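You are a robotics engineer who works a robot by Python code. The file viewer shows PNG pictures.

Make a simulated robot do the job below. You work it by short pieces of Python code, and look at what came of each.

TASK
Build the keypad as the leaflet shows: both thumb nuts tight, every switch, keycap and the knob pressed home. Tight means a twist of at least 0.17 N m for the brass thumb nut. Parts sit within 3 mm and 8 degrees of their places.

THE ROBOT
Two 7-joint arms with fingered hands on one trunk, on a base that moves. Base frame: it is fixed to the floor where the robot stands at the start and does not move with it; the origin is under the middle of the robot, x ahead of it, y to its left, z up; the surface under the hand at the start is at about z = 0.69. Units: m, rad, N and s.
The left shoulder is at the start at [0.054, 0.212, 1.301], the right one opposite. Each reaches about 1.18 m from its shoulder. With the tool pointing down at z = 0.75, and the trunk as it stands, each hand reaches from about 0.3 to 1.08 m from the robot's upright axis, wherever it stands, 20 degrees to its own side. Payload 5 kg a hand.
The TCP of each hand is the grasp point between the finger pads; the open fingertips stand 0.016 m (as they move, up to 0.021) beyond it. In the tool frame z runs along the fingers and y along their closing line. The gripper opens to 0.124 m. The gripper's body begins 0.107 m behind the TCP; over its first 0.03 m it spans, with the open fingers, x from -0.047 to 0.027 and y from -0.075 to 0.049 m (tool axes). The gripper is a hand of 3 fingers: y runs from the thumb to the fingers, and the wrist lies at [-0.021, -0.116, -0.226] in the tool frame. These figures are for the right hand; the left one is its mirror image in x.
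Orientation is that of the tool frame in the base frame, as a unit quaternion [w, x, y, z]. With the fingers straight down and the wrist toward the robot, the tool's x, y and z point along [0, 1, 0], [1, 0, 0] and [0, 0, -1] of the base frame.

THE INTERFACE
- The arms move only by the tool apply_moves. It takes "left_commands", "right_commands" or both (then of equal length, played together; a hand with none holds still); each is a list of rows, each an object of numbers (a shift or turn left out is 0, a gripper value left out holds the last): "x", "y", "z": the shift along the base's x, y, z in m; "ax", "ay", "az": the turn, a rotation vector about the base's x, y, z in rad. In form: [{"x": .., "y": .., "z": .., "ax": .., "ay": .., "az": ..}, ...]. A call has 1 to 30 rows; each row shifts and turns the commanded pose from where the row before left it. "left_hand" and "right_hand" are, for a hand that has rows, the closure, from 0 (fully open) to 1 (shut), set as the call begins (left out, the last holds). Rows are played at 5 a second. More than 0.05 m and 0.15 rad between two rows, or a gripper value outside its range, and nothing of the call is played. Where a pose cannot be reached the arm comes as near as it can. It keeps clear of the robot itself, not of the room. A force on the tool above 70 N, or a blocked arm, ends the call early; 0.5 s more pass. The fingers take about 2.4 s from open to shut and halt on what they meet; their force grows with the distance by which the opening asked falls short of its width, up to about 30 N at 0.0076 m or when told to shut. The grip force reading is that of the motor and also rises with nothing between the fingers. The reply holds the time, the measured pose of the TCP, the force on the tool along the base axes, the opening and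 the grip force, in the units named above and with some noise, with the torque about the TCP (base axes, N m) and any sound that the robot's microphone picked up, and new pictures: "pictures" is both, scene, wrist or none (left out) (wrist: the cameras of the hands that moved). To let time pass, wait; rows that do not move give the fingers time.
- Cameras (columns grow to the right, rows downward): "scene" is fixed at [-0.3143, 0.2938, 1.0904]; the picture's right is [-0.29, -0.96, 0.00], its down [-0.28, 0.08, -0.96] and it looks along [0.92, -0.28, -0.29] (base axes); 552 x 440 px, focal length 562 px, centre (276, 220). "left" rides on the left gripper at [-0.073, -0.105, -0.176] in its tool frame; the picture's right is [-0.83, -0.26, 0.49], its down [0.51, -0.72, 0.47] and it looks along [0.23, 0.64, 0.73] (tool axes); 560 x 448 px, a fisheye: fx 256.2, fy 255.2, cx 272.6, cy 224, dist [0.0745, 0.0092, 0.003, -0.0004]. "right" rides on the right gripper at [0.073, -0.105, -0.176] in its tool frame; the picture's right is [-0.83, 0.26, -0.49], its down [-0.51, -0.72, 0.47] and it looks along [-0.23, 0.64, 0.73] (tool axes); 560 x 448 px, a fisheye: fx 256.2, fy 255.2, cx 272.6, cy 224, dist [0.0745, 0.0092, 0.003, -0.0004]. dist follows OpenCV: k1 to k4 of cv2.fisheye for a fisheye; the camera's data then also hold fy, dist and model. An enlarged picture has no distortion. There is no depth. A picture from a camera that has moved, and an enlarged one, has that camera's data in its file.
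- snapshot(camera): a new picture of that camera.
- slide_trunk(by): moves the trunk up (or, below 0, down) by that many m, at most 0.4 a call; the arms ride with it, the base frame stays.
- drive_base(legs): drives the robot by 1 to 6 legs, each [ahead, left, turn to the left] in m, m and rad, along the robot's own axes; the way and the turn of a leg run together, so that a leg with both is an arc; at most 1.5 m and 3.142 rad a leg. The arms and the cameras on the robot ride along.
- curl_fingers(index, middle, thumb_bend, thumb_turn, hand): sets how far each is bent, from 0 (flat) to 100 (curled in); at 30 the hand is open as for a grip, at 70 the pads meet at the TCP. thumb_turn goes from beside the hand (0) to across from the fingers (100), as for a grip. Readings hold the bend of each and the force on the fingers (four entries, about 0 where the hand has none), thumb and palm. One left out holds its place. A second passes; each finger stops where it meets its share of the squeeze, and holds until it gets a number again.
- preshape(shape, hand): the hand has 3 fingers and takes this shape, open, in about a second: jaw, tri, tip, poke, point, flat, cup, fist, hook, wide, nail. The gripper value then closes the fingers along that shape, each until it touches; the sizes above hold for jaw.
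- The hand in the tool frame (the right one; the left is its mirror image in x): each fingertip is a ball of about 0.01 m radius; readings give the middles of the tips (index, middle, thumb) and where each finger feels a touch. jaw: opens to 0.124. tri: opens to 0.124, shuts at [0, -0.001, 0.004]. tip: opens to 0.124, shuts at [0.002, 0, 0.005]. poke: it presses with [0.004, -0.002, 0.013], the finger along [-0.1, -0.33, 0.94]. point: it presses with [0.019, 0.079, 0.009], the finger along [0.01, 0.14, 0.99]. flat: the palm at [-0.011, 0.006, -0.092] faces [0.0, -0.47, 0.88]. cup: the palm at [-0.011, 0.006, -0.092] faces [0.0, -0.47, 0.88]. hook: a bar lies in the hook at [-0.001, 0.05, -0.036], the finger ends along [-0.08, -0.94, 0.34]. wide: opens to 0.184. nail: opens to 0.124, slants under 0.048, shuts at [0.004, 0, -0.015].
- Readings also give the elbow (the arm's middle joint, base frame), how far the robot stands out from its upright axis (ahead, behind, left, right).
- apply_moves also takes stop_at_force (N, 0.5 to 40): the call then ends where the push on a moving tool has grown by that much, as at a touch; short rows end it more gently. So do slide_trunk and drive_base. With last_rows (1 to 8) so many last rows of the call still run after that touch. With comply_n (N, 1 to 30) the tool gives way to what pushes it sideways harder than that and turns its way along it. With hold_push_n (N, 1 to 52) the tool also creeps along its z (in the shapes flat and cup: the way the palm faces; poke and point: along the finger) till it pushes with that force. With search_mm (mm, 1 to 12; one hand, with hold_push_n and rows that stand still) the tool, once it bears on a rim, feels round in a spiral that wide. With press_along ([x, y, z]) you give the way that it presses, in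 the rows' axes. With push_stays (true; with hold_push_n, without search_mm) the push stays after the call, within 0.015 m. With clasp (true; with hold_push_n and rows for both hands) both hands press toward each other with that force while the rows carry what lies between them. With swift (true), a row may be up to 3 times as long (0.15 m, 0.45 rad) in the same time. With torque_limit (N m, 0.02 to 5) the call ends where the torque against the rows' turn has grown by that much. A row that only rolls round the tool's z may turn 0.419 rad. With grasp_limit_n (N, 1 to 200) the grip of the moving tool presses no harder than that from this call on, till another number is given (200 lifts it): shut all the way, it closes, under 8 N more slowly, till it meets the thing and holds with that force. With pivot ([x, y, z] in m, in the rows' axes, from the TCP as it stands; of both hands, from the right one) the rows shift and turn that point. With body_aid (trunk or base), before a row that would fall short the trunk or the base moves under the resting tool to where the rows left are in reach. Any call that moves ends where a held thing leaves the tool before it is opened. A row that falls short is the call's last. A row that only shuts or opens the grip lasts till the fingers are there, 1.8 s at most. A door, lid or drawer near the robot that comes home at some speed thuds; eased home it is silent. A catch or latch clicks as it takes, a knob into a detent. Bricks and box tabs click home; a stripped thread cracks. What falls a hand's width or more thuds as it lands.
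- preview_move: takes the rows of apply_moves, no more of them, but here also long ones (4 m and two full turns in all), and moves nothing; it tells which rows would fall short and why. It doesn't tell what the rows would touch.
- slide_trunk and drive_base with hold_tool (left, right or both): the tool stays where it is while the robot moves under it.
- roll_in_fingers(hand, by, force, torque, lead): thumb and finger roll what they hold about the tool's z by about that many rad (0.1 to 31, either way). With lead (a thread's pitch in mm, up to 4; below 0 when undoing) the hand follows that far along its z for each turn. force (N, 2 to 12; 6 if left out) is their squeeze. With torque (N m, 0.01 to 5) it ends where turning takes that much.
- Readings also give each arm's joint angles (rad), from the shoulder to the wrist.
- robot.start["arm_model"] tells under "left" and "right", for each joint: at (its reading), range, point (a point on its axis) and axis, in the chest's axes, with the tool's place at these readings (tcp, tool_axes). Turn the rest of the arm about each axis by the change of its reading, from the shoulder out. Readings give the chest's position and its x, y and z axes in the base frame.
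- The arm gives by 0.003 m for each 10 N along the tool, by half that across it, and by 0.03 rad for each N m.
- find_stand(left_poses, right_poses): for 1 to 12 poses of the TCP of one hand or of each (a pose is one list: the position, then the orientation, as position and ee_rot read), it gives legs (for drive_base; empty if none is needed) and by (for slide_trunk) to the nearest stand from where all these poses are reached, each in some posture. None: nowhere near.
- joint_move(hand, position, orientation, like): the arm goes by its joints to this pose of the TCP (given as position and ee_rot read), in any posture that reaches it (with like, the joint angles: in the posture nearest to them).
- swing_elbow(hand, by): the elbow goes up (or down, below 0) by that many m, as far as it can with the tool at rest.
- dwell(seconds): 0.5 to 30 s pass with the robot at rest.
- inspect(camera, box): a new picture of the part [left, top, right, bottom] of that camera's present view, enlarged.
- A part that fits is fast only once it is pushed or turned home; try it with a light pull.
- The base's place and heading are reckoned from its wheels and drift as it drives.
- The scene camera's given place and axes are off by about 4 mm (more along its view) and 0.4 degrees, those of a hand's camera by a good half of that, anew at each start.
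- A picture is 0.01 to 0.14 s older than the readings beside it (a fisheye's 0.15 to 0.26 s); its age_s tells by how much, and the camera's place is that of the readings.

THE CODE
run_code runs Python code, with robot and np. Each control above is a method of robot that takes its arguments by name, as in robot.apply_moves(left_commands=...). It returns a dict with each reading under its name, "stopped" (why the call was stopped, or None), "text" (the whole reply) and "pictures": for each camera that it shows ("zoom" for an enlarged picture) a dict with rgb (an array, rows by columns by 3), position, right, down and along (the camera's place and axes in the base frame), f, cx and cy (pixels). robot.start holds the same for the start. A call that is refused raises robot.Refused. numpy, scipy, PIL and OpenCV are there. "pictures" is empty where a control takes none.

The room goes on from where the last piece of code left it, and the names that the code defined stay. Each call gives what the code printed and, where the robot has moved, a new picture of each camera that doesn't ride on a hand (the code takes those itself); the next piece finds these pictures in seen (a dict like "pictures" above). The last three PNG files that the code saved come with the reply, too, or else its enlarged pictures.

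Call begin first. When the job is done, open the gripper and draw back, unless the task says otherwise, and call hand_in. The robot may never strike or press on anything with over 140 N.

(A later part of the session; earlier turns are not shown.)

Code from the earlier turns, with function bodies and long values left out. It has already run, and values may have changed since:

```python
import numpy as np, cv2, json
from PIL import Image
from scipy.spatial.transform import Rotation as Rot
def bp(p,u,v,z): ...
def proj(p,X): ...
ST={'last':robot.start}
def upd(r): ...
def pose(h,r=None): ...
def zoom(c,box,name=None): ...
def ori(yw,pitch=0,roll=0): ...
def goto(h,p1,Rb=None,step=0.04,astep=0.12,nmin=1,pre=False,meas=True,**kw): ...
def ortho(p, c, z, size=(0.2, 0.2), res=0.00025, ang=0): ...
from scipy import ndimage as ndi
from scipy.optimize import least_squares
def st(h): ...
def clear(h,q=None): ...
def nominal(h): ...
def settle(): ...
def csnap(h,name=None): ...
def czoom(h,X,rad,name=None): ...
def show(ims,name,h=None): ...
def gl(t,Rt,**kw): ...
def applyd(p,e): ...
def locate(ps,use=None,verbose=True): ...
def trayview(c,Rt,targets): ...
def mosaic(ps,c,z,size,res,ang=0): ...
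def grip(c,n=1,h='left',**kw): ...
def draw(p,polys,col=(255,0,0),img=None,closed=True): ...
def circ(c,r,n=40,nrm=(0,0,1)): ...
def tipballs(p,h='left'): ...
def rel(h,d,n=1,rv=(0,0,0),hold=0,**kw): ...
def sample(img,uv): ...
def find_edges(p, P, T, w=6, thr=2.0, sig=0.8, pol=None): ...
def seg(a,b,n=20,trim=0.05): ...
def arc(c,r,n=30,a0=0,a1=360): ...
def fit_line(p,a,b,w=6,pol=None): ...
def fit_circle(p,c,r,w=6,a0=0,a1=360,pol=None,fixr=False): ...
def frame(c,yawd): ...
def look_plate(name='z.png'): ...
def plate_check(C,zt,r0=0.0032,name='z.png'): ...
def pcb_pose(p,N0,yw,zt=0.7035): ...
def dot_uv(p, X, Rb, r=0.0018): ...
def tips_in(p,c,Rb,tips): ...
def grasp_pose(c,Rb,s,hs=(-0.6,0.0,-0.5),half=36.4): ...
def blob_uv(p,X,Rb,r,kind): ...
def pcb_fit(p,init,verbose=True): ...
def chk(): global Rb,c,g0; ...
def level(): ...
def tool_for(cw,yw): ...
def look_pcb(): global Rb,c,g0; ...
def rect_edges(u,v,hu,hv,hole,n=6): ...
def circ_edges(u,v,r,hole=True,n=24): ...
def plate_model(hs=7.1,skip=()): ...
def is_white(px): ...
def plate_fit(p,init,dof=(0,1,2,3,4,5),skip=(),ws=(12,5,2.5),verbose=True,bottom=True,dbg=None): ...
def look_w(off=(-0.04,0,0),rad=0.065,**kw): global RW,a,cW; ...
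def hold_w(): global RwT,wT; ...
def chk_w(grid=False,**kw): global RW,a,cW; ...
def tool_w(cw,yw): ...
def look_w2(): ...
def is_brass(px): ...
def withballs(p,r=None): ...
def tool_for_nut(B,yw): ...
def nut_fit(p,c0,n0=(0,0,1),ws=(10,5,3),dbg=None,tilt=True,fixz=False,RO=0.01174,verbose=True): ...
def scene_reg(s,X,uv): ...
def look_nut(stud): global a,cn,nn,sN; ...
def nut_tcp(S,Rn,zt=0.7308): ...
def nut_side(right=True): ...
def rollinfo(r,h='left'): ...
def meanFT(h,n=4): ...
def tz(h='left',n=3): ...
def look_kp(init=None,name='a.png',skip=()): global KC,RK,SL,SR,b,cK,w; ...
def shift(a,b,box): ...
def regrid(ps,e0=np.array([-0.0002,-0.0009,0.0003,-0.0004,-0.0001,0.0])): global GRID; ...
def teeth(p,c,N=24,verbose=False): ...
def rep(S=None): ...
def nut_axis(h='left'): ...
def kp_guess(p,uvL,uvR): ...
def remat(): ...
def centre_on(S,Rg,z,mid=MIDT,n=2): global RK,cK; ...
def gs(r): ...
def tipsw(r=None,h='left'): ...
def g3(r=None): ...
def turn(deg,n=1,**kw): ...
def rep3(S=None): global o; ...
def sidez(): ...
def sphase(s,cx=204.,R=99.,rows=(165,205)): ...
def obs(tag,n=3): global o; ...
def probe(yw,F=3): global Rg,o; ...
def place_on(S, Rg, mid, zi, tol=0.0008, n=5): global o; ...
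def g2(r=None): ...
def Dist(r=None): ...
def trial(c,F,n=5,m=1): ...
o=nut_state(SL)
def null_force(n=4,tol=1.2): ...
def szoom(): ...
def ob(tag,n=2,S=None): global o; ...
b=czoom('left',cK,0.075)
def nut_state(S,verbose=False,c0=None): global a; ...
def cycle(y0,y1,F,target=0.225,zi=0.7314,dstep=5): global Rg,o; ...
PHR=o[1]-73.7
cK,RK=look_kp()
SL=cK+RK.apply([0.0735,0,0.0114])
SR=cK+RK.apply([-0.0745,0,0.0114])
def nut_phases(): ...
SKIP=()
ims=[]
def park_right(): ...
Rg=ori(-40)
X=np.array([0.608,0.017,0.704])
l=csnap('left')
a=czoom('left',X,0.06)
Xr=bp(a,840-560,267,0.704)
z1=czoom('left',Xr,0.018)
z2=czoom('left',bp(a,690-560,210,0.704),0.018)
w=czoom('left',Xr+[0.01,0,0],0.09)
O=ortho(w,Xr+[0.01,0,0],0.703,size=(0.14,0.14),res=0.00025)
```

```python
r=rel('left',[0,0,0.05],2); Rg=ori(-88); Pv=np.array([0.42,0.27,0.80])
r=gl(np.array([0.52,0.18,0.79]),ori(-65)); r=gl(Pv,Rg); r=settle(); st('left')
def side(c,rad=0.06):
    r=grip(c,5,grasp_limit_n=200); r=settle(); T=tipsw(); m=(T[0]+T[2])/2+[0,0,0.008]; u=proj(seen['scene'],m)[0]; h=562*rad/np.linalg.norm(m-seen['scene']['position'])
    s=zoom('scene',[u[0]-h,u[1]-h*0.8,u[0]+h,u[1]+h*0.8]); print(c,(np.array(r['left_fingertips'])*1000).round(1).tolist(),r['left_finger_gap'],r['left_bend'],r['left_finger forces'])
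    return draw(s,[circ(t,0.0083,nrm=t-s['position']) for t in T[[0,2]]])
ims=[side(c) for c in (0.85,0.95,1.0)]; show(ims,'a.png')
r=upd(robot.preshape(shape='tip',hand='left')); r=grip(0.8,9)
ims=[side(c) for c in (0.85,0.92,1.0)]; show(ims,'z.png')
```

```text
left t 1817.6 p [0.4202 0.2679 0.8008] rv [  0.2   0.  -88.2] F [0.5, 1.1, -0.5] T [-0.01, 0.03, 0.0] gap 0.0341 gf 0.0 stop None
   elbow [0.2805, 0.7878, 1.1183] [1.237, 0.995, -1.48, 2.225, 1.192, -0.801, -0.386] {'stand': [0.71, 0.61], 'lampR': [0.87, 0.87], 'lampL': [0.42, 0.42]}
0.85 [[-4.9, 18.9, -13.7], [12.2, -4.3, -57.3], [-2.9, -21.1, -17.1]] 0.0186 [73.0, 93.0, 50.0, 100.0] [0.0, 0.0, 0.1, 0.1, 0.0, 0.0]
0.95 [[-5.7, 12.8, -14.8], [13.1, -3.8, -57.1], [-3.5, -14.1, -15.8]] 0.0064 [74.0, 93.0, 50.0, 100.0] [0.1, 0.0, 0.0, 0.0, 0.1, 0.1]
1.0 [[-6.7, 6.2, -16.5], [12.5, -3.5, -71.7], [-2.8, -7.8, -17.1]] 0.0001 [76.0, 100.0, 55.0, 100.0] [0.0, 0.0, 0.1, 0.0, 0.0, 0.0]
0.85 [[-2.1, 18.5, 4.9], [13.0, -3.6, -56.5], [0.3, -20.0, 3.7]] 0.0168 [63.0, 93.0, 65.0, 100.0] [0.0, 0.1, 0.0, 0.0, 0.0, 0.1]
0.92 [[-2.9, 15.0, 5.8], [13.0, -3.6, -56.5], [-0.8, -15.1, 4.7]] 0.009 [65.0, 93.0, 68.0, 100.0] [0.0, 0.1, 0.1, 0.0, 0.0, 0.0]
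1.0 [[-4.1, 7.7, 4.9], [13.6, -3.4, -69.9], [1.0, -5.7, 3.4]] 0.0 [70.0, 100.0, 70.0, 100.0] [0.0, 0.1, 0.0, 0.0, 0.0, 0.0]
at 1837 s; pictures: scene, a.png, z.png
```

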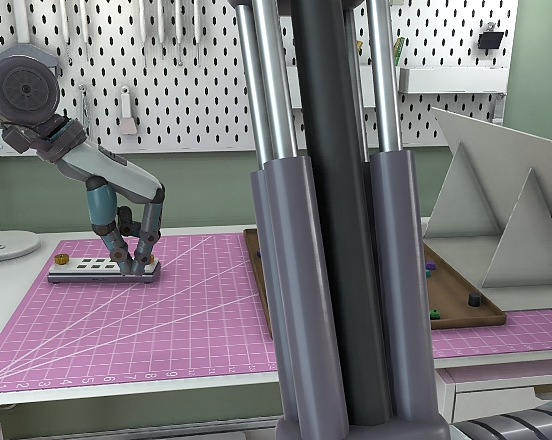

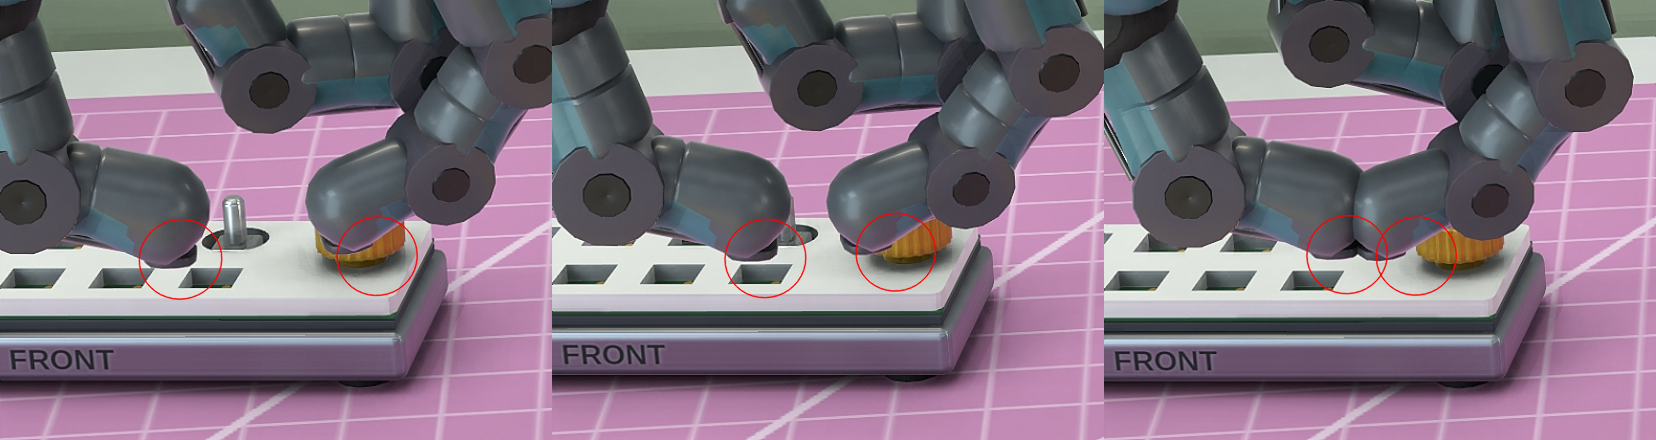

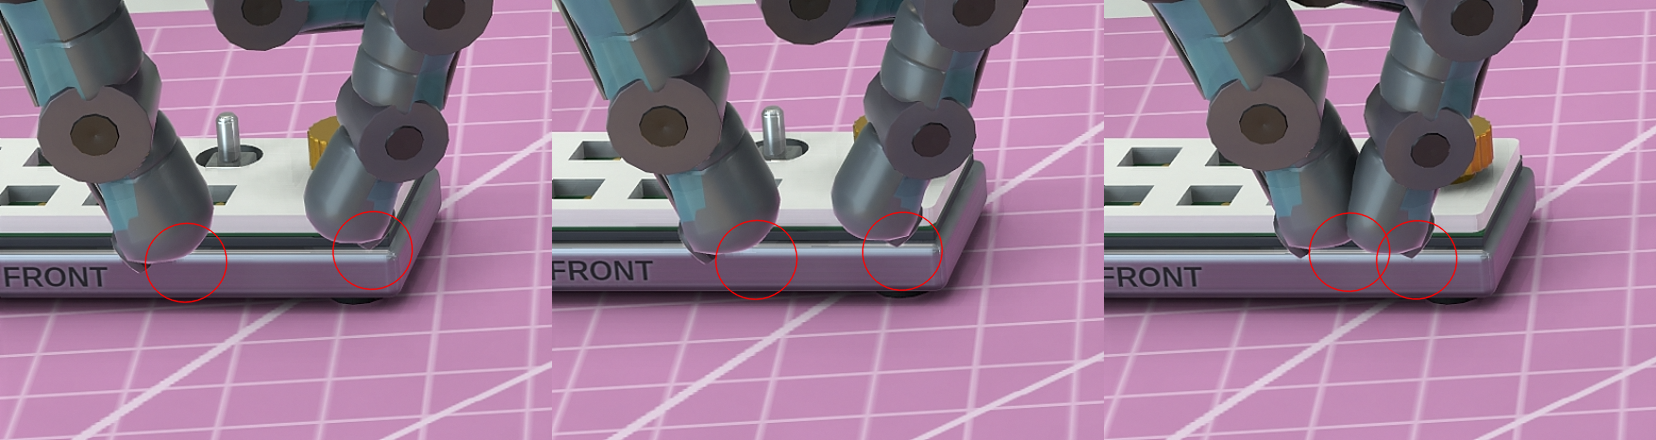

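```python
r=grip(0.85,2); r=upd(robot.preshape(shape='nail',hand='left')); r=grip(0.72,9)
r=gl(np.array([0.55,0.12,0.78]),ori(-65))
VS=[]
for yw,dz in [(-75,0.012),(-30,0.012),(15,0.012)]:
    Rg=ori(yw); r=gl(Xr+Rg.apply([0.018,0.0,0])+[0,0,dz+0.006],Rg); r=settle(); VS.append(czoom('left',Xr,0.016))
show(VS,'z.png'); st('left')
```

```text
left t 1854.5 p [0.6003 0.0329 0.7211] rv [-0.4  0.1 15.1] F [-0.8, 0.2, 0.8] T [0.01, -0.02, 0.04] gap 0.0349 gf 0.1 stop None
   elbow [0.3049, 0.4284, 0.8947] [0.894, 0.119, -1.157, 1.665, -0.106, -1.653, 1.377] {'stand': [0.36, 0.36], 'lampR': [0.59, 0.59], 'lampL': [0.44, 0.44]}
at 1855 s; pictures: scene, z.png
```

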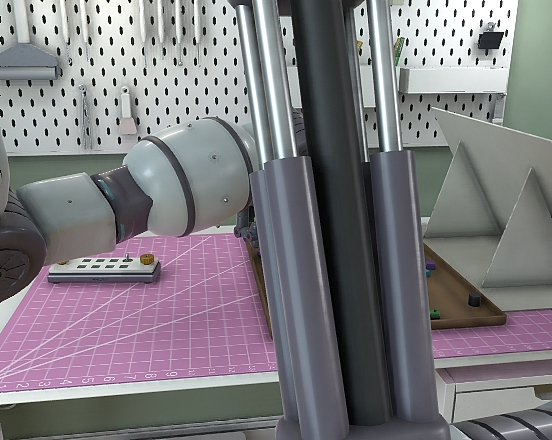

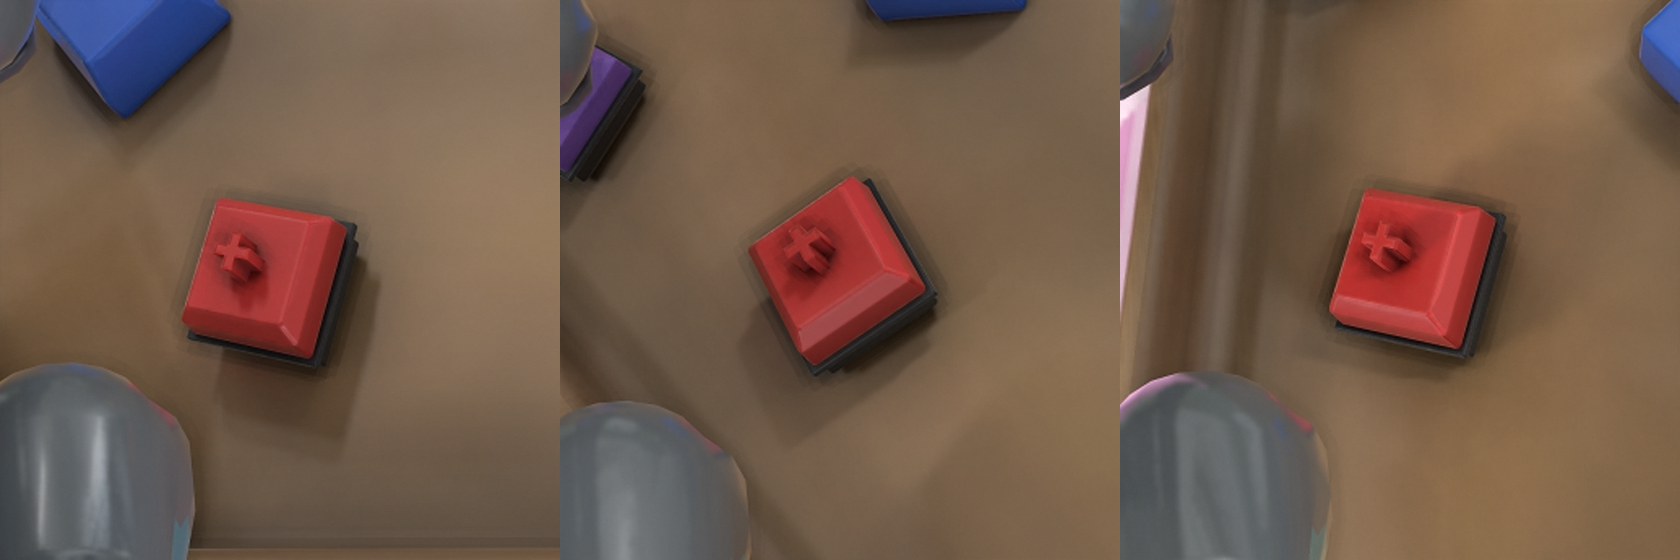

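```python
from scipy.spatial import ConvexHull
COL={'red':(200,50,50),'yellow':(215,190,45),'teal':(50,160,160),'purple':(110,55,160),'orange':(225,120,45),'green':(70,150,75),'blue':(45,75,175)}
def sq(a,z,rc=0.4):
    P=[]
    for sx,sy in[(1,1),(-1,1),(-1,-1),(1,-1)]:
        P+=[[sx*a,sy*(a-rc),z],[sx*(a-rc),sy*a,z]]
    return P
SWD=[7.0,6.0,8.6,5.6,11.0]
def sw_model(d=None):
    d=SWD if d is None else d
    return np.array(sq(d[0],d[1])+sq(d[0],d[2])+sq(d[3],d[4]))/1000
def colvec(col,p=None,c=None):
    v=np.array(COL[col],float); v=v-v.mean(); return v/np.linalg.norm(v)
def hull_obs(p,V,col,w,extra_mask=None,step=4):
    uv=proj(p,V); h=ConvexHull(uv).vertices; cv=colvec(col); cen=uv.mean(0)
    img=ndi.gaussian_filter(p['rgb'].astype(np.float32),(0.7,0.7,0)); sc=img@cv
    ch=img-img.mean(2,keepdims=True); cosang=sc/(np.linalg.norm(ch,axis=2)+4); sat=sc/(img.sum(2)/3+12)
    I=[];S=[];U=[];N=[]
    ref=np.percentile(sample(sat[...,None],np.array([cen+(q-cen)*f for q in uv[h] for f in(0.5,0.7)]))[:,0],65)
    f=np.clip(sat/ref,0,1.0)*np.clip((cosang-0.55)/0.3,0,1)
    for i,j in zip(h,np.roll(h,-1)):
        L=np.linalg.norm(uv[j]-uv[i])
        if L<14: continue
        t=(uv[j]-uv[i])/L; n=np.array([-t[1],t[0]]); n*=np.sign(n@(uv[i]-cen)); s=np.arange(-w-3,w+3.01,0.25)
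        for u in np.arange(5,L-4,step):
            q=uv[i]+t*u
            if min(q)<w+4 or max(q)>555-w: continue
            pr=np.mean([sample(f[...,None],q+k*t+s[:,None]*n)[:,0] for k in(-1,0,1)],0); g=-(ndi.gaussian_filter1d(pr,4,order=1))
            k=np.argmax(g[12:-12])+12
            if pr[max(k-12,0)]-pr[min(k+12,len(s)-1)]<0.25 or pr[max(k-12,0)]<0.7: continue
            a0,b0=max(k-8,0),min(k+9,len(s)); ww=np.maximum(g[a0:b0]-0.5*g[k],0); e=q+n*(ww@s[a0:b0])/ww.sum()
            if extra_mask is not None and extra_mask(e,n): continue
            I.append((i,j)); S.append(u/L); U.append(e); N.append(n)
    return np.array(I),np.array(S),np.array(U),np.array(N)
def hull_res(p,V,ob_):
    I,S,U,N=ob_; return ((proj(p,V[I[:,0]]*(1-S[:,None])+V[I[:,1]]*S[:,None])-U)*N).sum(1)
def finger_mask(p,dark=True):
    img=ndi.gaussian_filter(p['rgb'].astype(np.float32),(1,1,0)); Cs=[proj(p,circ(tb.mean(0),0.0122,nrm=tb.mean(0)-p['position'])).astype(np.float32) for tb in p.get('balls',[])]
    def m(e,n): return any(cv2.pointPolygonTest(C,(float(e[0]),float(e[1])),False)>=0 for C in Cs)
    return m
def part_fit(p,M,c0,R0_,col,dof=(0,1,5),ws=(14,6,3),verbose=True,prior=(.005,.005,.002,.05,.05,.3),mask=True):
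    x=np.zeros(6); dof=list(dof); Vf=lambda y:c0+y[:3]+(Rot.from_rotvec(y[3:])*R0_).apply(M); fm=finger_mask(p) if mask else None
    for w in ws:
        ob_=hull_obs(p,Vf(x),col,w,fm)
        if len(ob_[0])<8: print('few edges',len(ob_[0])); break
        def g(z):
            y=x.copy(); y[dof]=z; return np.r_[hull_res(p,Vf(y),ob_),y/prior]
        x[dof]=least_squares(g,x[dof],x_scale=np.array([.001]*3+[.01]*3)[dof],loss='cauchy',f_scale=max(0.5,w/5)).x
    c=c0+x[:3]; Rb=Rot.from_rotvec(x[3:])*R0_; V=Vf(x); im=np.ascontiguousarray(p['rgb'].copy()); uv=proj(p,V); im=draw(p,[V[ConvexHull(uv).vertices]],(255,255,255),im)
    for q in ob_[2]: cv2.circle(im,(int(q[0]),int(q[1])),1,(0,255,255),-1)
    p['dbg']=im; p['n']=len(ob_[0]); p['med']=np.median(np.abs(hull_res(p,V,ob_))) if len(ob_[0]) else 9
    if verbose: print(col,'n',p['n'],'med %.2f'%p['med'],'c',c.round(4),'ypr',Rb.as_euler('ZYX',degrees=True).round(1),'tool',(p['Rt'].inv().apply(c-p['tcp'])*1000).round(1))
    return c,Rb
Rz=lambda d:Rot.from_euler('z',d,degrees=True)
fits=[]
for p in VS:
    c0=bp(p,*{0:(265,275),1:(280,272),2:(290,270)}[len(fits)],0.705); c0[2]=0.697
    fits.append(part_fit(p,sw_model(),c0,Rz(-24),'red'))
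for it in range(2):
    obs_=[hull_obs(p,c+R.apply(sw_model()),'red',4) for p,(c,R) in zip(VS,fits)]
    def g(y):
        M=sw_model([y[0],6.0,y[1],y[2],y[3]]); return np.concatenate([hull_res(p,c+[y[4+3*k]/1e3,y[5+3*k]/1e3,0]+(Rz(y[6+3*k])*R).apply(M),obs_[k]) for k,(p,(c,R)) in enumerate(zip(VS,fits))]+[[(y[1]-8.6)/0.5,(y[3]-11)/0.1]])
    y=least_squares(g,[SWD[0],SWD[2],SWD[3],SWD[4]]+[0]*9,loss='cauchy').x; SWD=[y[0],6.0,y[1],y[2],y[3]]; print(np.round(SWD,2))
    fits=[part_fit(p,sw_model(),c,R,'red',ws=(4,3)) for p,(c,R) in zip(VS,fits)]
ims=[draw(p,[c+R.apply(np.array(sq(a_,z_,0))[::2]/1e3) for a_,z_ in[(7.8,6),(7.8,5),(7,0),(SWD[3],11),(2,14.8)]],(0,255,0),p['dbg'])[130:430,130:430] for p,(c,R) in zip(VS,fits)]
Image.fromarray(np.hstack(ims)).resize((1620,540),Image.BICUBIC).save('z.png')
```

```text
Traceback (most recent call last):
  File "code231", line 58, in <module>
    fits.append(part_fit(p,sw_model(),c0,Rz(-24),'red'))
                ~~~~~~~~^^^^^^^^^^^^^^^^^^^^^^^^^^^^^^^
  File "code231", line 44, in part_fit
    ob_=hull_obs(p,Vf(x),col,w,fm)
  File "code231", line 19, in hull_obs
    ref=np.percentile(sample(sat[...,None],np.array([cen+(q-cen)*f for q in uv[h] for f in(0.5,0.7)]))[:,0],65)
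                      ~~~~~~^^^^^^^^^^^^^^^^^^^^^^^^^^^^^^^^^^^^^^^^^^^^^^^^^^^^^^^^^^^^^^^^^^^^^^^^^^
  File "code56", line 3, in sample
    return np.stack([ndi.map_coordinates(img[...,c],[uv[...,1]-0.5,uv[...,0]-0.5],order=1,mode='nearest') for c in range(3)],-1)
                                         ~~~^^^^^^^
IndexError: index 1 is out of bounds for axis 2 with size 1
at 1855 s; pictures: none, as the robot has not moved
```

```python
def sample(img,uv):
    return np.stack([ndi.map_coordinates(img[...,c],[uv[...,1]-0.5,uv[...,0]-0.5],order=1,mode='nearest') for c in range(img.shape[2])],-1)
fits=[]
for p in VS:
    c0=bp(p,*{0:(265,275),1:(280,272),2:(290,270)}[len(fits)],0.705); c0[2]=0.697
    fits.append(part_fit(p,sw_model(),c0,Rz(-24),'red'))
for it in range(2):
    obs_=[hull_obs(p,c+R.apply(sw_model()),'red',4) for p,(c,R) in zip(VS,fits)]
    def g(y):
        M=sw_model([y[0],6.0,y[1],y[2],y[3]]); return np.concatenate([hull_res(p,c+[y[4+3*k]/1e3,y[5+3*k]/1e3,0]+(Rz(y[6+3*k])*R).apply(M),obs_[k]) for k,(p,(c,R)) in enumerate(zip(VS,fits))]+[[(y[1]-8.6)/0.5,(y[3]-11)/0.1]])
    y=least_squares(g,[SWD[0],SWD[2],SWD[3],SWD[4]]+[0]*9,loss='cauchy').x; SWD=[y[0],6.0,y[1],y[2],y[3]]; print(np.round(SWD,2))
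    fits=[part_fit(p,sw_model(),c,R,'red',ws=(4,3)) for p,(c,R) in zip(VS,fits)]
ims=[draw(p,[c+R.apply(np.array(sq(a_,z_,0))[::2]/1e3) for a_,z_ in[(7.8,6),(7.8,5),(7,0),(SWD[3],11),(2,14.8)]],(0,255,0),p['dbg'])[130:430,130:430] for p,(c,R) in zip(VS,fits)]
Image.fromarray(np.hstack(ims)).resize((1620,540),Image.BICUBIC).save('z.png')
```

```text
red n 108 med 0.25 c [0.6054 0.0175 0.697 ] ypr [-23.5   0.    0. ] tool [-16.4  -1.4  25.6]
red n 108 med 0.18 c [0.6044 0.0161 0.697 ] ypr [-23.5   0.    0. ] tool [-20.7   0.9  22.5]
red n 109 med 0.28 c [0.6049 0.0152 0.697 ] ypr [-23.1   0.    0. ] tool [-18.7  -0.3  24.6]
[ 7.2   6.    8.8   5.9  10.98]
red n 117 med 0.21 c [0.6055 0.0173 0.697 ] ypr [-23.4   0.    0. ] tool [-16.3  -1.1  25.6]
red n 115 med 0.17 c [0.6046 0.0162 0.697 ] ypr [-23.5   0.    0. ] tool [-20.5   1.   22.5]
red n 118 med 0.31 c [0.6047 0.0155 0.697 ] ypr [-23.2   0.    0. ] tool [-18.3  -0.4  24.6]
[ 7.16  6.    9.06  5.86 11.  ]
red n 119 med 0.12 c [0.6055 0.0173 0.697 ] ypr [-23.5   0.    0. ] tool [-16.3  -1.1  25.6]
red n 119 med 0.23 c [0.6046 0.0162 0.697 ] ypr [-23.5   0.    0. ] tool [-20.5   1.   22.5]
red n 119 med 0.31 c [0.6046 0.0155 0.697 ] ypr [-23.2   0.    0. ] tool [-18.4  -0.5  24.6]
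at 1855 s; pictures: z.png
```

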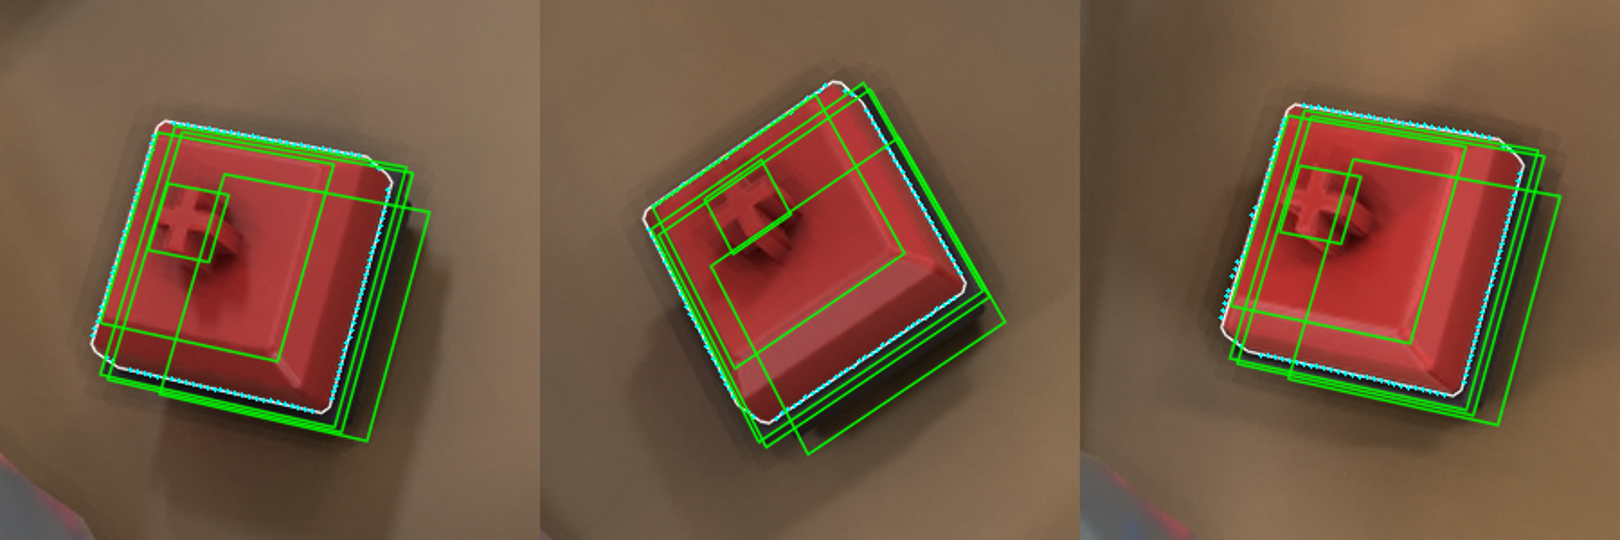

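```python
SWM=sw_model()
def see_part(col,c0,R0_,M,zc=0.008,dof=(0,1,5),rad=0.018,verbose=True,**kw):
    global a
    a=czoom('left',c0+[0,0,zc],rad); withballs(a); return part_fit(a,M,c0,R0_,col,dof=dof,verbose=verbose,**kw)
yawof=lambda R:R.as_euler('ZYX',degrees=True)[0]
def servo_xy(target_tool,getc,z,n=4,tol=0.0006):
    # move the hand until the seen point lies at target_tool (x,y in the tool frame)
    for i in range(n):
        r=settle(); c=getc(); pos,Rt=pose('left'); d=c-(pos+Rt.apply(target_tool)); d[2]=z-pos[2]
        print('  d',(d*1000).round(1),r['left_mean force'])
        if (np.abs(d[:2]).max()<tol and abs(d[2])<0.0008) or i==n-1: break
        rel('left',d*(0.8 if np.abs(d).max()<0.002 else 1),1)
    return d
cS,RS=fits[1]; Rg=ori(yawof(RS)); STEM=np.array([-0.0046,-0.0008,-0.005])
r=grip(0.93,4); t=cS-Rg.apply(STEM); t[2]=0.712
r=goto('left',t+[0,0,0.008],Rg,step=0.01,astep=0.09); r=goto('left',t,Rg,step=0.004)
def getS():
    global cS,RS
    cS,RS=see_part(CUR,cS,RS,SWM); return cS
CUR='red'; servo_xy(STEM,getS,0.7045); print(ST['last']['left_fingertips']); show([a['dbg']],'z.png')
```

```text
red n 67 med 0.15 c [0.6056 0.0167 0.697 ] ypr [-23.2   0.    0. ] tool [-4.5  0.5 14.5]
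  d [ 2.4  0.4 -7. ] [0.38, 0.09, -0.06]
red n 71 med 0.24 c [0.6046 0.0167 0.697 ] ypr [-23.1   0.    0. ] tool [-5.9 -0.9  7.8]
  d [-0.1  0.  -0.3] [0.23, -0.21, -0.14]
[[-0.0057, 0.0138, -0.0154], [0.0131, -0.0035, -0.0563], [-0.0029, -0.0149, -0.0171]]
at 1861 s; pictures: scene, z.png
```

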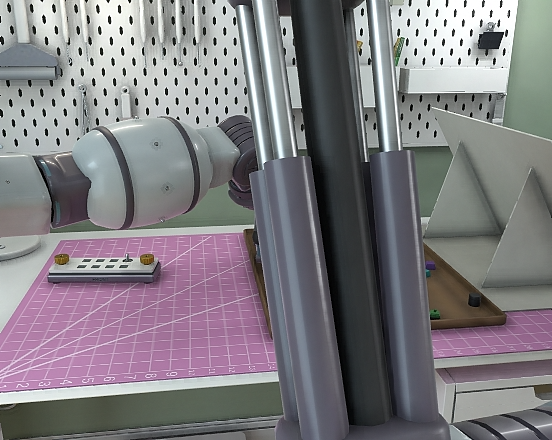

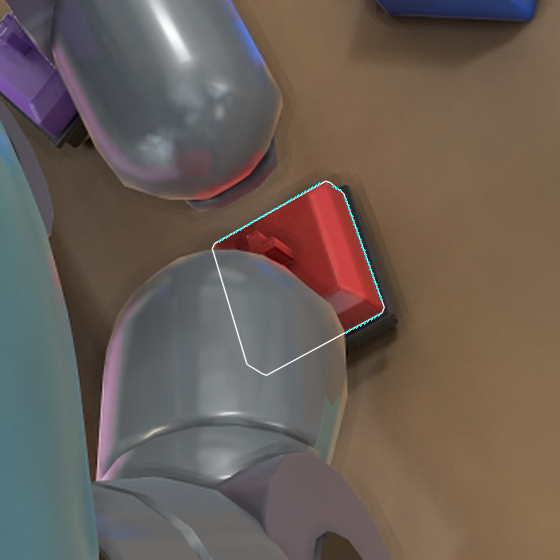

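```python
r=rel('left',Rg.apply([-0.0007,0,0.0017]),1,hold=2); print(r['left_position'],r['left_mean force']); getS(); i0=a['dbg']
r=grip(1.0,6,grasp_limit_n=4); print(*g2(),r.get('left_touch')); getS(); i1=a['dbg']
r=rel('left',[0,0,0.004],2,hold=2); print(*g2(),r.get('left_touch')); a=czoom('left',cS+[0,0,0.008],0.018)
show([i0,i1,a],'z.png')
```

```text
[0.6073, 0.021, 0.7027] [0.27, -0.46, 0.1]
red n 71 med 0.11 c [0.604  0.0157 0.697 ] ypr [-23.2   0.    0. ] tool [-6.1 -0.9  5.3]
D 19.6 x [-6.0, -2.6] z [717.9, 719.6] ff 1.9 1.6 gf 3.9 F [-0.9, 0.2, 1.3] [0.0, 0.15, 0.46] Tz 0.0 [[-0.0044, 0.0025, -0.0083], None, [-0.0044, -0.0018, -0.0099]]
red n 54 med 0.10 c [0.6036 0.0169 0.697 ] ypr [-29.7   0.    0. ] tool [-5.1 -1.7  5.7]
D 19.6 x [-6.0, -2.6] z [722.2, 723.9] ff 1.1 0.0 gf 2.5 F [-0.1, 0.8, -0.3] [-0.43, -0.47, 0.07] Tz 0.03 [[-0.0037, 0.0014, -0.0107], None, None]
at 1865 s; pictures: scene, z.png
```

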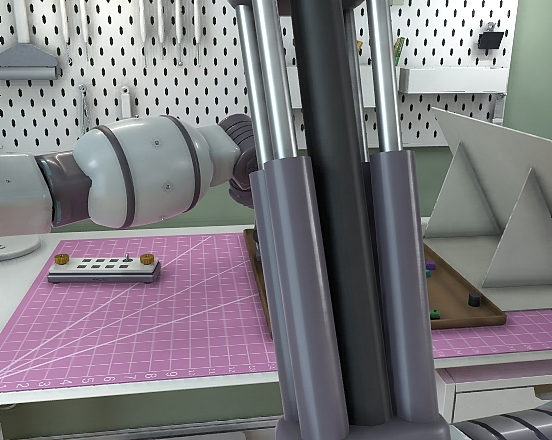

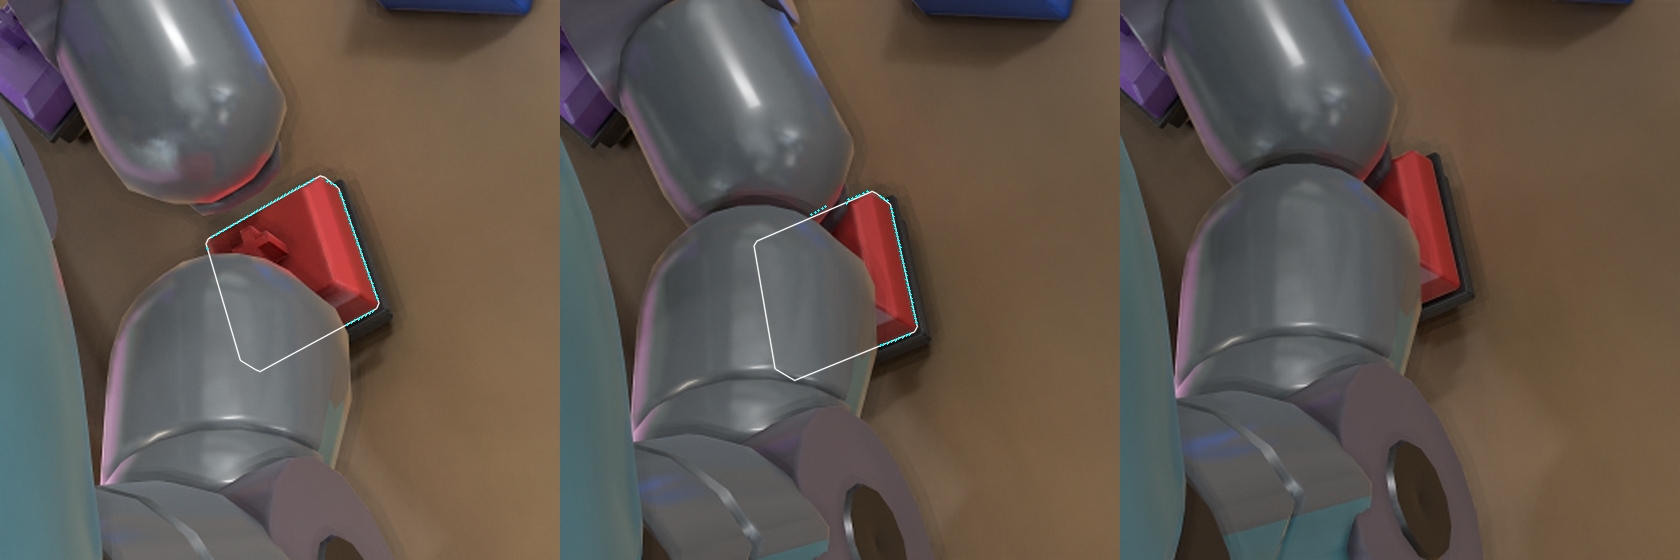

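```python
def inhand(dof=(0,1,5),verbose=True,M=None,rad=0.018):
    global pT,RpT
    pos,Rt=pose('left'); c,R=see_part(CUR,pos+Rt.apply(pT),Rt*RpT,SWM if M is None else M,dof=dof,verbose=verbose,rad=rad)
    pT=a['Rt'].inv().apply(c-a['tcp']); RpT=a['Rt'].inv()*R; return c,R
pT=np.array([-0.0051,-0.0017,0.0057]); RpT=Rg.inv()*RS
inhand(); i0=a['dbg']
r=grip(1.0,3,grasp_limit_n=6); print(*g2(),r.get('left_touch')); inhand(); i1=a['dbg']
r=rel('left',[0,0,0.008],3,hold=2); print(*g2(),r.get('left_touch')); inhand(); show([i0,i1,a['dbg']],'z.png')
```

```text
red n 54 med 0.09 c [0.6048 0.0163 0.7017] ypr [-29.2  -0.1  -0.1] tool [-5.3 -2.   5.4]
D 19.6 x [-6.0, -2.6] z [722.1, 723.8] ff 1.1 0.0 gf 2.4 F [0.6, 0.8, -0.3] [0.36, -0.09, 0.27] Tz -0.04 [[-0.0037, 0.0014, -0.0103], None, None]
red n 52 med 0.09 c [0.6046 0.0163 0.7019] ypr [-29.2  -0.1  -0.1] tool [-5.4 -2.1  5.1]
D 19.6 x [-6.0, -2.6] z [730.0, 731.7] ff 1.1 0.1 gf 3.2 F [-0.8, 0.7, -0.8] [0.01, 0.2, -0.03] Tz 0.02 [[-0.0039, 0.0011, -0.0099], None, None]
red n 52 med 0.08 c [0.6045 0.0156 0.7101] ypr [-29.2  -0.1  -0.1] tool [-5.5 -2.4  4.6]
at 1867 s; pictures: scene, z.png
```

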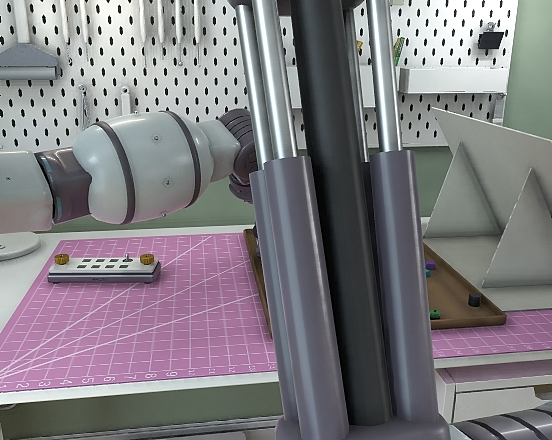

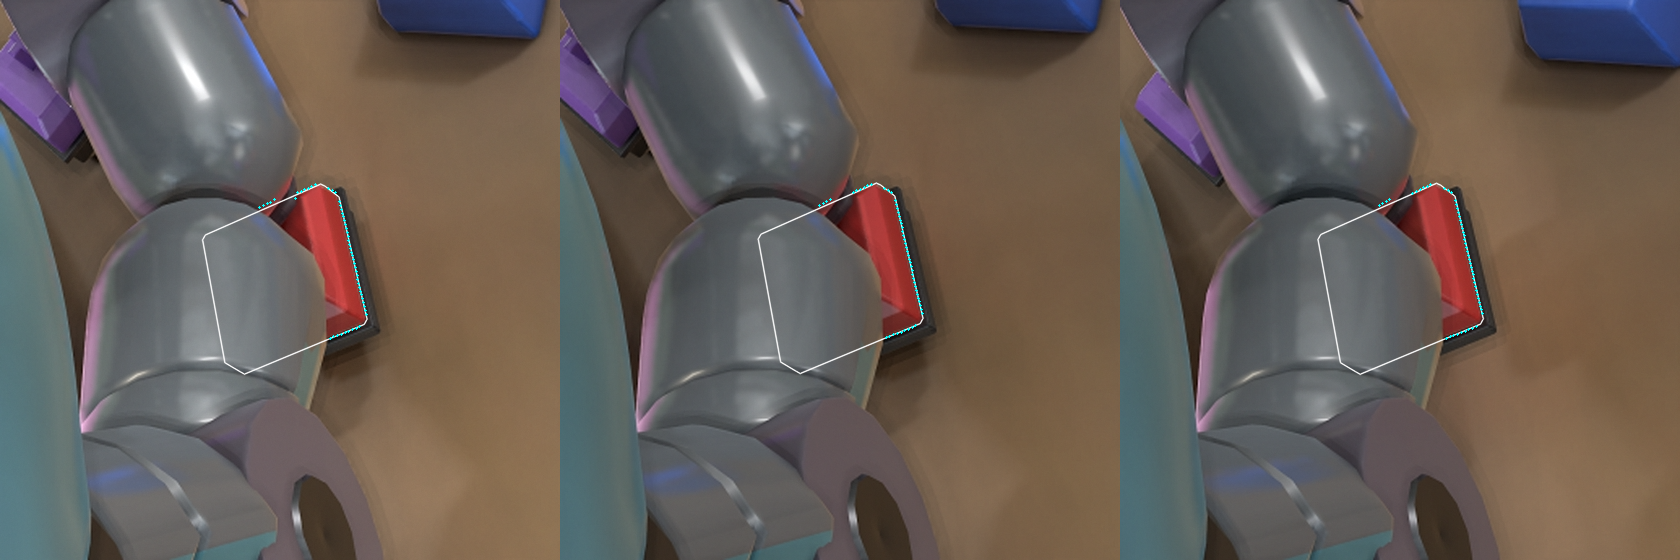

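```python
def inhand(dof=(0,1,5),verbose=True,M=None,rad=0.018,**kw):
    global pT,RpT,a
    pos,Rt=pose('left'); a=czoom('left',pos+Rt.apply(pT)+[0,0,0.008],rad); withballs(a)
    c,R=part_fit(a,SWM if M is None else M,a['tcp']+a['Rt'].apply(pT),a['Rt']*RpT,CUR,dof=dof,verbose=verbose,**kw)
    pT=a['Rt'].inv().apply(c-a['tcp']); RpT=a['Rt'].inv()*R; return c,R
def fingers_mask2(p):
    pass
pT=np.array([-0.0052,-0.0018,0.0055]); inhand(); keep=(pT.copy(),RpT)
inhand(dof=(0,1,3,4,5),prior=(.005,.005,.002,.2,.2,.3)); pT,RpT=keep
r=rel('left',[0,0,0.025],3); r=goto('left',[0.56,0.20,0.745],ori(-60),step=0.02,astep=0.08); r=goto('left',[0.56,0.28,0.735],ori(-92),step=0.02,astep=0.08); r=settle(); print(*g2())
c,R=inhand(); u=proj(seen['scene'],c)[0]; s=zoom('scene',[u[0]-18,u[1]-22,u[0]+12,u[1]+2]); show([a['dbg'],s],'z.png')
```

```text
red n 53 med 0.09 c [0.605  0.0157 0.7093] ypr [-29.2  -0.1  -0.1] tool [-5.2 -2.   5.5]
red n 53 med 0.07 c [0.6058 0.0154 0.7093] ypr [-30.7  -4.3   1.1] tool [-5.2 -1.2  5.5]
D 20.0 x [-6.5, -2.6] z [750.6, 752.7] ff 1.4 0.1 gf 2.8 F [-0.5, 0.3, -0.5] [-0.05, -0.23, -0.24] Tz -0.02
red n 49 med 0.11 c [0.5565 0.2836 0.7295] ypr [-98.8  -0.   -0.2] tool [-5.5 -2.   5.5]
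at 1873 s; pictures: scene, z.png
```

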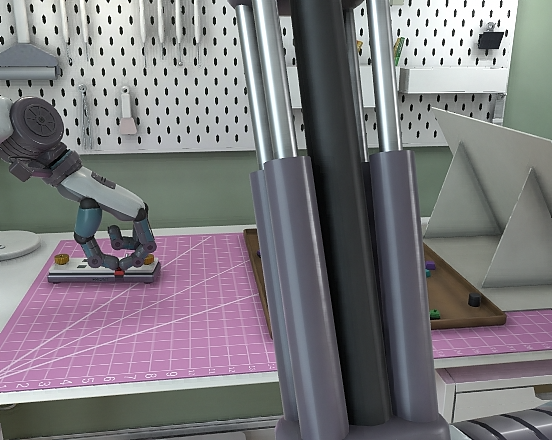

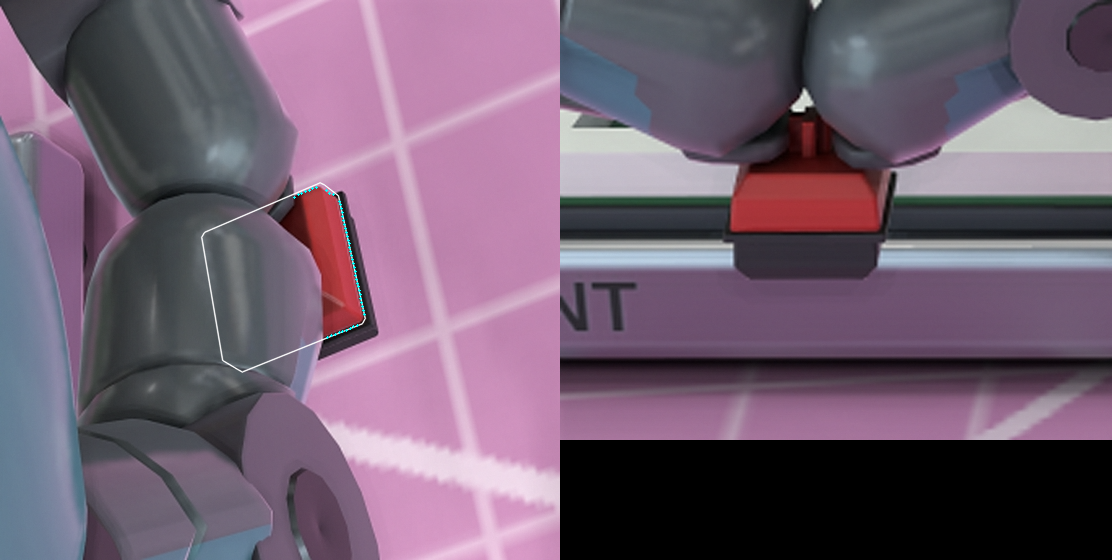

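```python
TP=(.005,.005,.0004,.08,.08,.3)
c,R=inhand(dof=(0,1,3,4,5),prior=TP); c,R=inhand(dof=(0,1,3,4,5),prior=TP)
SLOT={'red':(36,-14),'yellow':(12,-14),'teal':(-12,-14),'purple':(36,14),'orange':(12,14),'green':(-12,14),'blue':(-36,14),'knob':(-36,-14)}
def slot_pose(col,c=None,R=None):
    c=cK if c is None else c; R=RK if R is None else R
    return c+R.apply([SLOT[col][0]/1e3,SLOT[col][1]/1e3,0]),Rz(yawof(R)-90)
def tool_for_part(B,Rb):
    Rt=Rb*RpT.inv(); return B-Rt.apply(pT),Rt
def look_ins(dof=(0,1,3,4,5),M=None,wide=0.06,show_=True):
    global b,cKv,RKv
    r=settle(); c,R=inhand(dof=dof,prior=TP,M=M,verbose=False); B,Rb=slot_pose(CUR)
    b=czoom('left',B+RK.apply([-0.03,0.012,0]),wide); cKv,RKv=plate_fit(b,(cK,RK),dof=(0,1,5),bottom=False,skip=SKIP,verbose=False,ws=(16,8,4,2.5))
    B,Rb=slot_pose(CUR,cKv,RKv); e=RKv.inv().apply(c-B); rr=np.degrees((R*Rb.inv()).as_rotvec())
    print(CUR,'part-slot u,v,z mm',(e*1000).round(2),'rot',rr.round(1),'n',a['n'],'med %.2f'%a['med'],'pT',(pT*1000).round(1),'kp',cKv[:2].round(4),'%.2f'%yawof(RKv),'F',r['left_mean force'])
    if show_:
        sqs=[[cKv+RKv.apply([u/1e3+a_*0.0071,v/1e3+b_*0.0071,0]) for a_,b_ in[(1,1),(1,-1),(-1,-1),(-1,1)]] for u,v in SLOT.values()]
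        show([draw(a,[sqs[list(SLOT).index(CUR)]],img=a['dbg']),draw(b,sqs)],'z.png')
    return B-c,Rb*R.inv()
B,Rb=slot_pose('red'); t,Rg=tool_for_part(B+[0,0,0.012],Rb)
r=rel('left',[0,0,0.02],2); r=goto('left',t+[0,0,0.02],Rg,step=0.015,astep=0.08); r=goto('left',t,Rg,step=0.006); st('left')
d,dR=look_ins()
```

```text
red n 46 med 0.08 c [0.5567 0.2841 0.7295] ypr [-97.7   2.8   0.4] tool [-5.4 -2.5  5.5]
red n 46 med 0.10 c [0.5567 0.2841 0.7295] ypr [-97.7   2.8   0.4] tool [-5.4 -2.5  5.5]
left t 1878.7 p [0.6708 0.3409 0.7362] rv [ -0.9  -2.8 -11.2] F [0.0, -0.4, 0.3] T [-0.01, 0.0, 0.01] gap 0.0 gf 2.9 stop None
   elbow [0.2757, 0.7306, 1.024] [0.997, 0.81, -1.136, 1.866, 0.356, -0.984, 0.955] {'stand': [0.73, 0.72], 'lampR': [0.89, 0.89], 'lampL': [0.4, 0.4]}
red part-slot u,v,z mm [ 1.12  3.99 12.53] rot [-0.1 -0.7 -0.3] n 48 med 0.12 pT [-5.4 -2.4  5.5] kp [0.6476 0.3033] 73.23 F [0.25, -0.18, -0.14]
at 1879 s; pictures: scene, z.png
```

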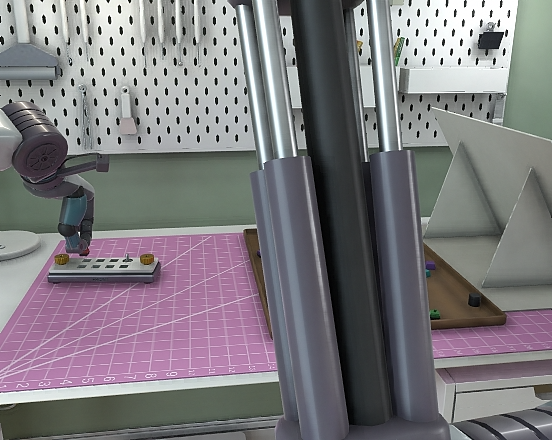

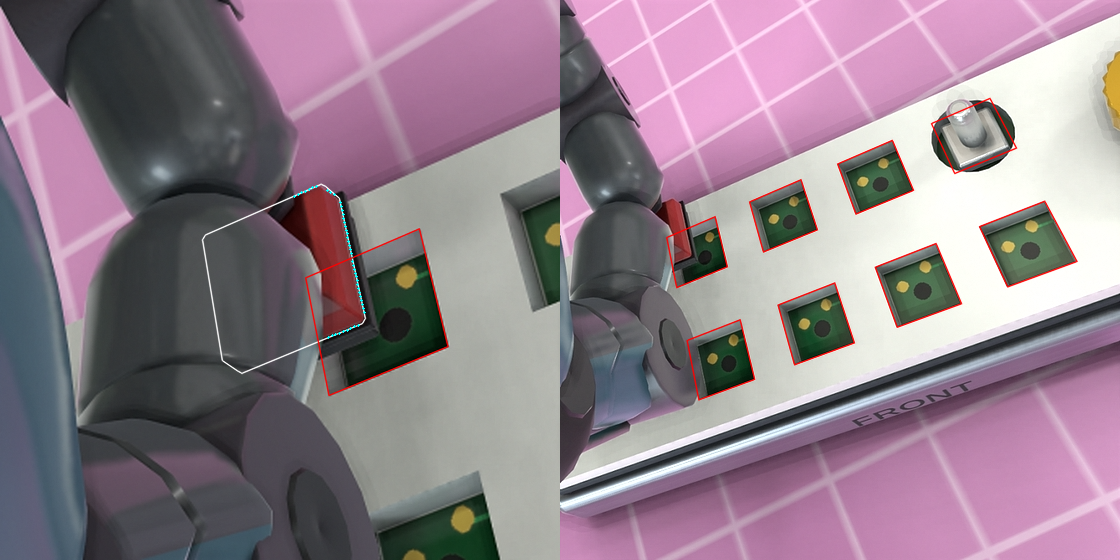

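```python
def look_ins(dof=(0,1,3,4,5),M=None,wide=0.06,show_=True,pd=(0,1,2,5)):
    global b,cKv,RKv
    r=settle(); c,R=inhand(dof=dof,prior=TP,M=M,verbose=False); B,Rb=slot_pose(CUR)
    b=czoom('left',B+RK.apply([-0.03,0.012,0]),wide); cKv,RKv=plate_fit(b,(cK,RK),dof=(0,1,5),bottom=False,skip=SKIP,verbose=False,ws=(16,8,4))
    cKv,RKv=plate_fit(b,(cKv,RKv),dof=pd,bottom=False,skip=SKIP,verbose=False,ws=(4,2.5))
    B,Rb=slot_pose(CUR,cKv,RKv); e=RKv.inv().apply(c-B); rr=np.degrees((R*Rb.inv()).as_rotvec())
    print(CUR,'part-slot u,v,z mm',(e*1000).round(2),'rot',rr.round(1),'n',a['n'],'med %.2f'%a['med'],'pT',(pT*1000).round(1),'kp',cKv.round(4),'%.2f'%yawof(RKv),'F',r['left_mean force'])
    if show_:
        sqs=[[cKv+RKv.apply([u/1e3+a_*0.0071,v/1e3+b_*0.0071,0]) for a_,b_ in[(1,1),(1,-1),(-1,-1),(-1,1)]] for u,v in SLOT.values()]
        show([draw(a,[sqs[list(SLOT).index(CUR)]],img=a['dbg']),draw(b,sqs)],'z.png')
    return B-c,Rb*R.inv()
def align(h,n=5,tol=0.00045,**kw):
    for i in range(n):
        d,dR=look_ins(**kw); d=d+[0,0,h]; rv=dR.as_rotvec()
        if (np.abs(d[:2]).max()<tol and abs(d[2])<0.0009 and abs(rv[2])<0.012) or i==n-1: break
        rv=np.where(np.abs(rv)>[0.02,0.02,0.008],rv,0); pos,Rt=pose('left')
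        rel('left',d*(0.8 if np.abs(d).max()<0.002 else 1),max(1,int(np.abs(d).max()/0.005)+1),rv=rv,pivot=list(Rt.apply(pT)))
    return d
align(0.004,n=2); align(0.0018)
```

```text
red part-slot u,v,z mm [ 1.04  4.07 12.78] rot [-0.2 -0.6 -0.2] n 48 med 0.10 pT [-5.4 -2.4  5.5] kp [0.6477 0.3033 0.718 ] 73.23 F [0.0, 0.21, -0.03]
red part-slot u,v,z mm [ 0.12 -0.87  3.75] rot [ 0.2 -0.8 -0.3] n 48 med 0.10 pT [-5.4 -2.3  5.5] kp [0.6482 0.3048 0.7184] 73.26 F [0.1, 0.07, -0.06]
red part-slot u,v,z mm [ 0.   -0.78  3.73] rot [-0.3 -0.4 -0.2] n 48 med 0.14 pT [-5.5 -2.4  5.5] kp [0.6481 0.3048 0.7184] 73.25 F [-0.27, 0.4, -0.09]
red part-slot u,v,z mm [-0.8   0.19  2.73] rot [ 0.4 -0.6 -0.1] n 48 med 0.16 pT [-5.4 -2.4  5.5] kp [0.6474 0.3051 0.7182] 73.25 F [0.28, -0.12, 0.21]
red part-slot u,v,z mm [0.21 1.26 2.85] rot [ 1.1 -0.2  0.1] n 48 med 0.14 pT [-5.3 -2.4  5.5] kp [0.647  0.3043 0.7174] 73.25 F [0.01, 0.41, 0.01]
red part-slot u,v,z mm [-1.68  1.72  0.64] rot [ 0.   8.5 -8.7] n 12 med 0.22 pT [-6.6 -4.5  5.4] kp [0.648  0.3043 0.7179] 73.19 F [-0.37, -0.41, -0.26]
Traceback (most recent call last):
  File "code238", line 19, in <module>
    align(0.004,n=2); align(0.0018)
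                      ~~~~~^^^^^^^^
  File "code238", line 17, in align
    rel('left',d*(0.8 if np.abs(d).max()<0.002 else 1),max(1,int(np.abs(d).max()/0.005)+1),rv=rv,pivot=list(Rt.apply(pT)))
    ~~~^^^^^^^^^^^^^^^^^^^^^^^^^^^^^^^^^^^^^^^^^^^^^^^^^^^^^^^^^^^^^^^^^^^^^^^^^^^^^^^^^^^^^^^^^^^^^^^^^^^^^^^^^^^^^^^^^^^
  File "code54", line 17, in rel
    r=upd(robot.apply_moves(**{h+'_commands':rows},**kw)); extra(r); return r
          ~~~~~~~~~~~~~~~~~^^^^^^^^^^^^^^^^^^^^^^^^^^^^^
Refused: row 1 steps farther than a row can; nothing moved
at 1885 s; pictures: scene, z.png
```

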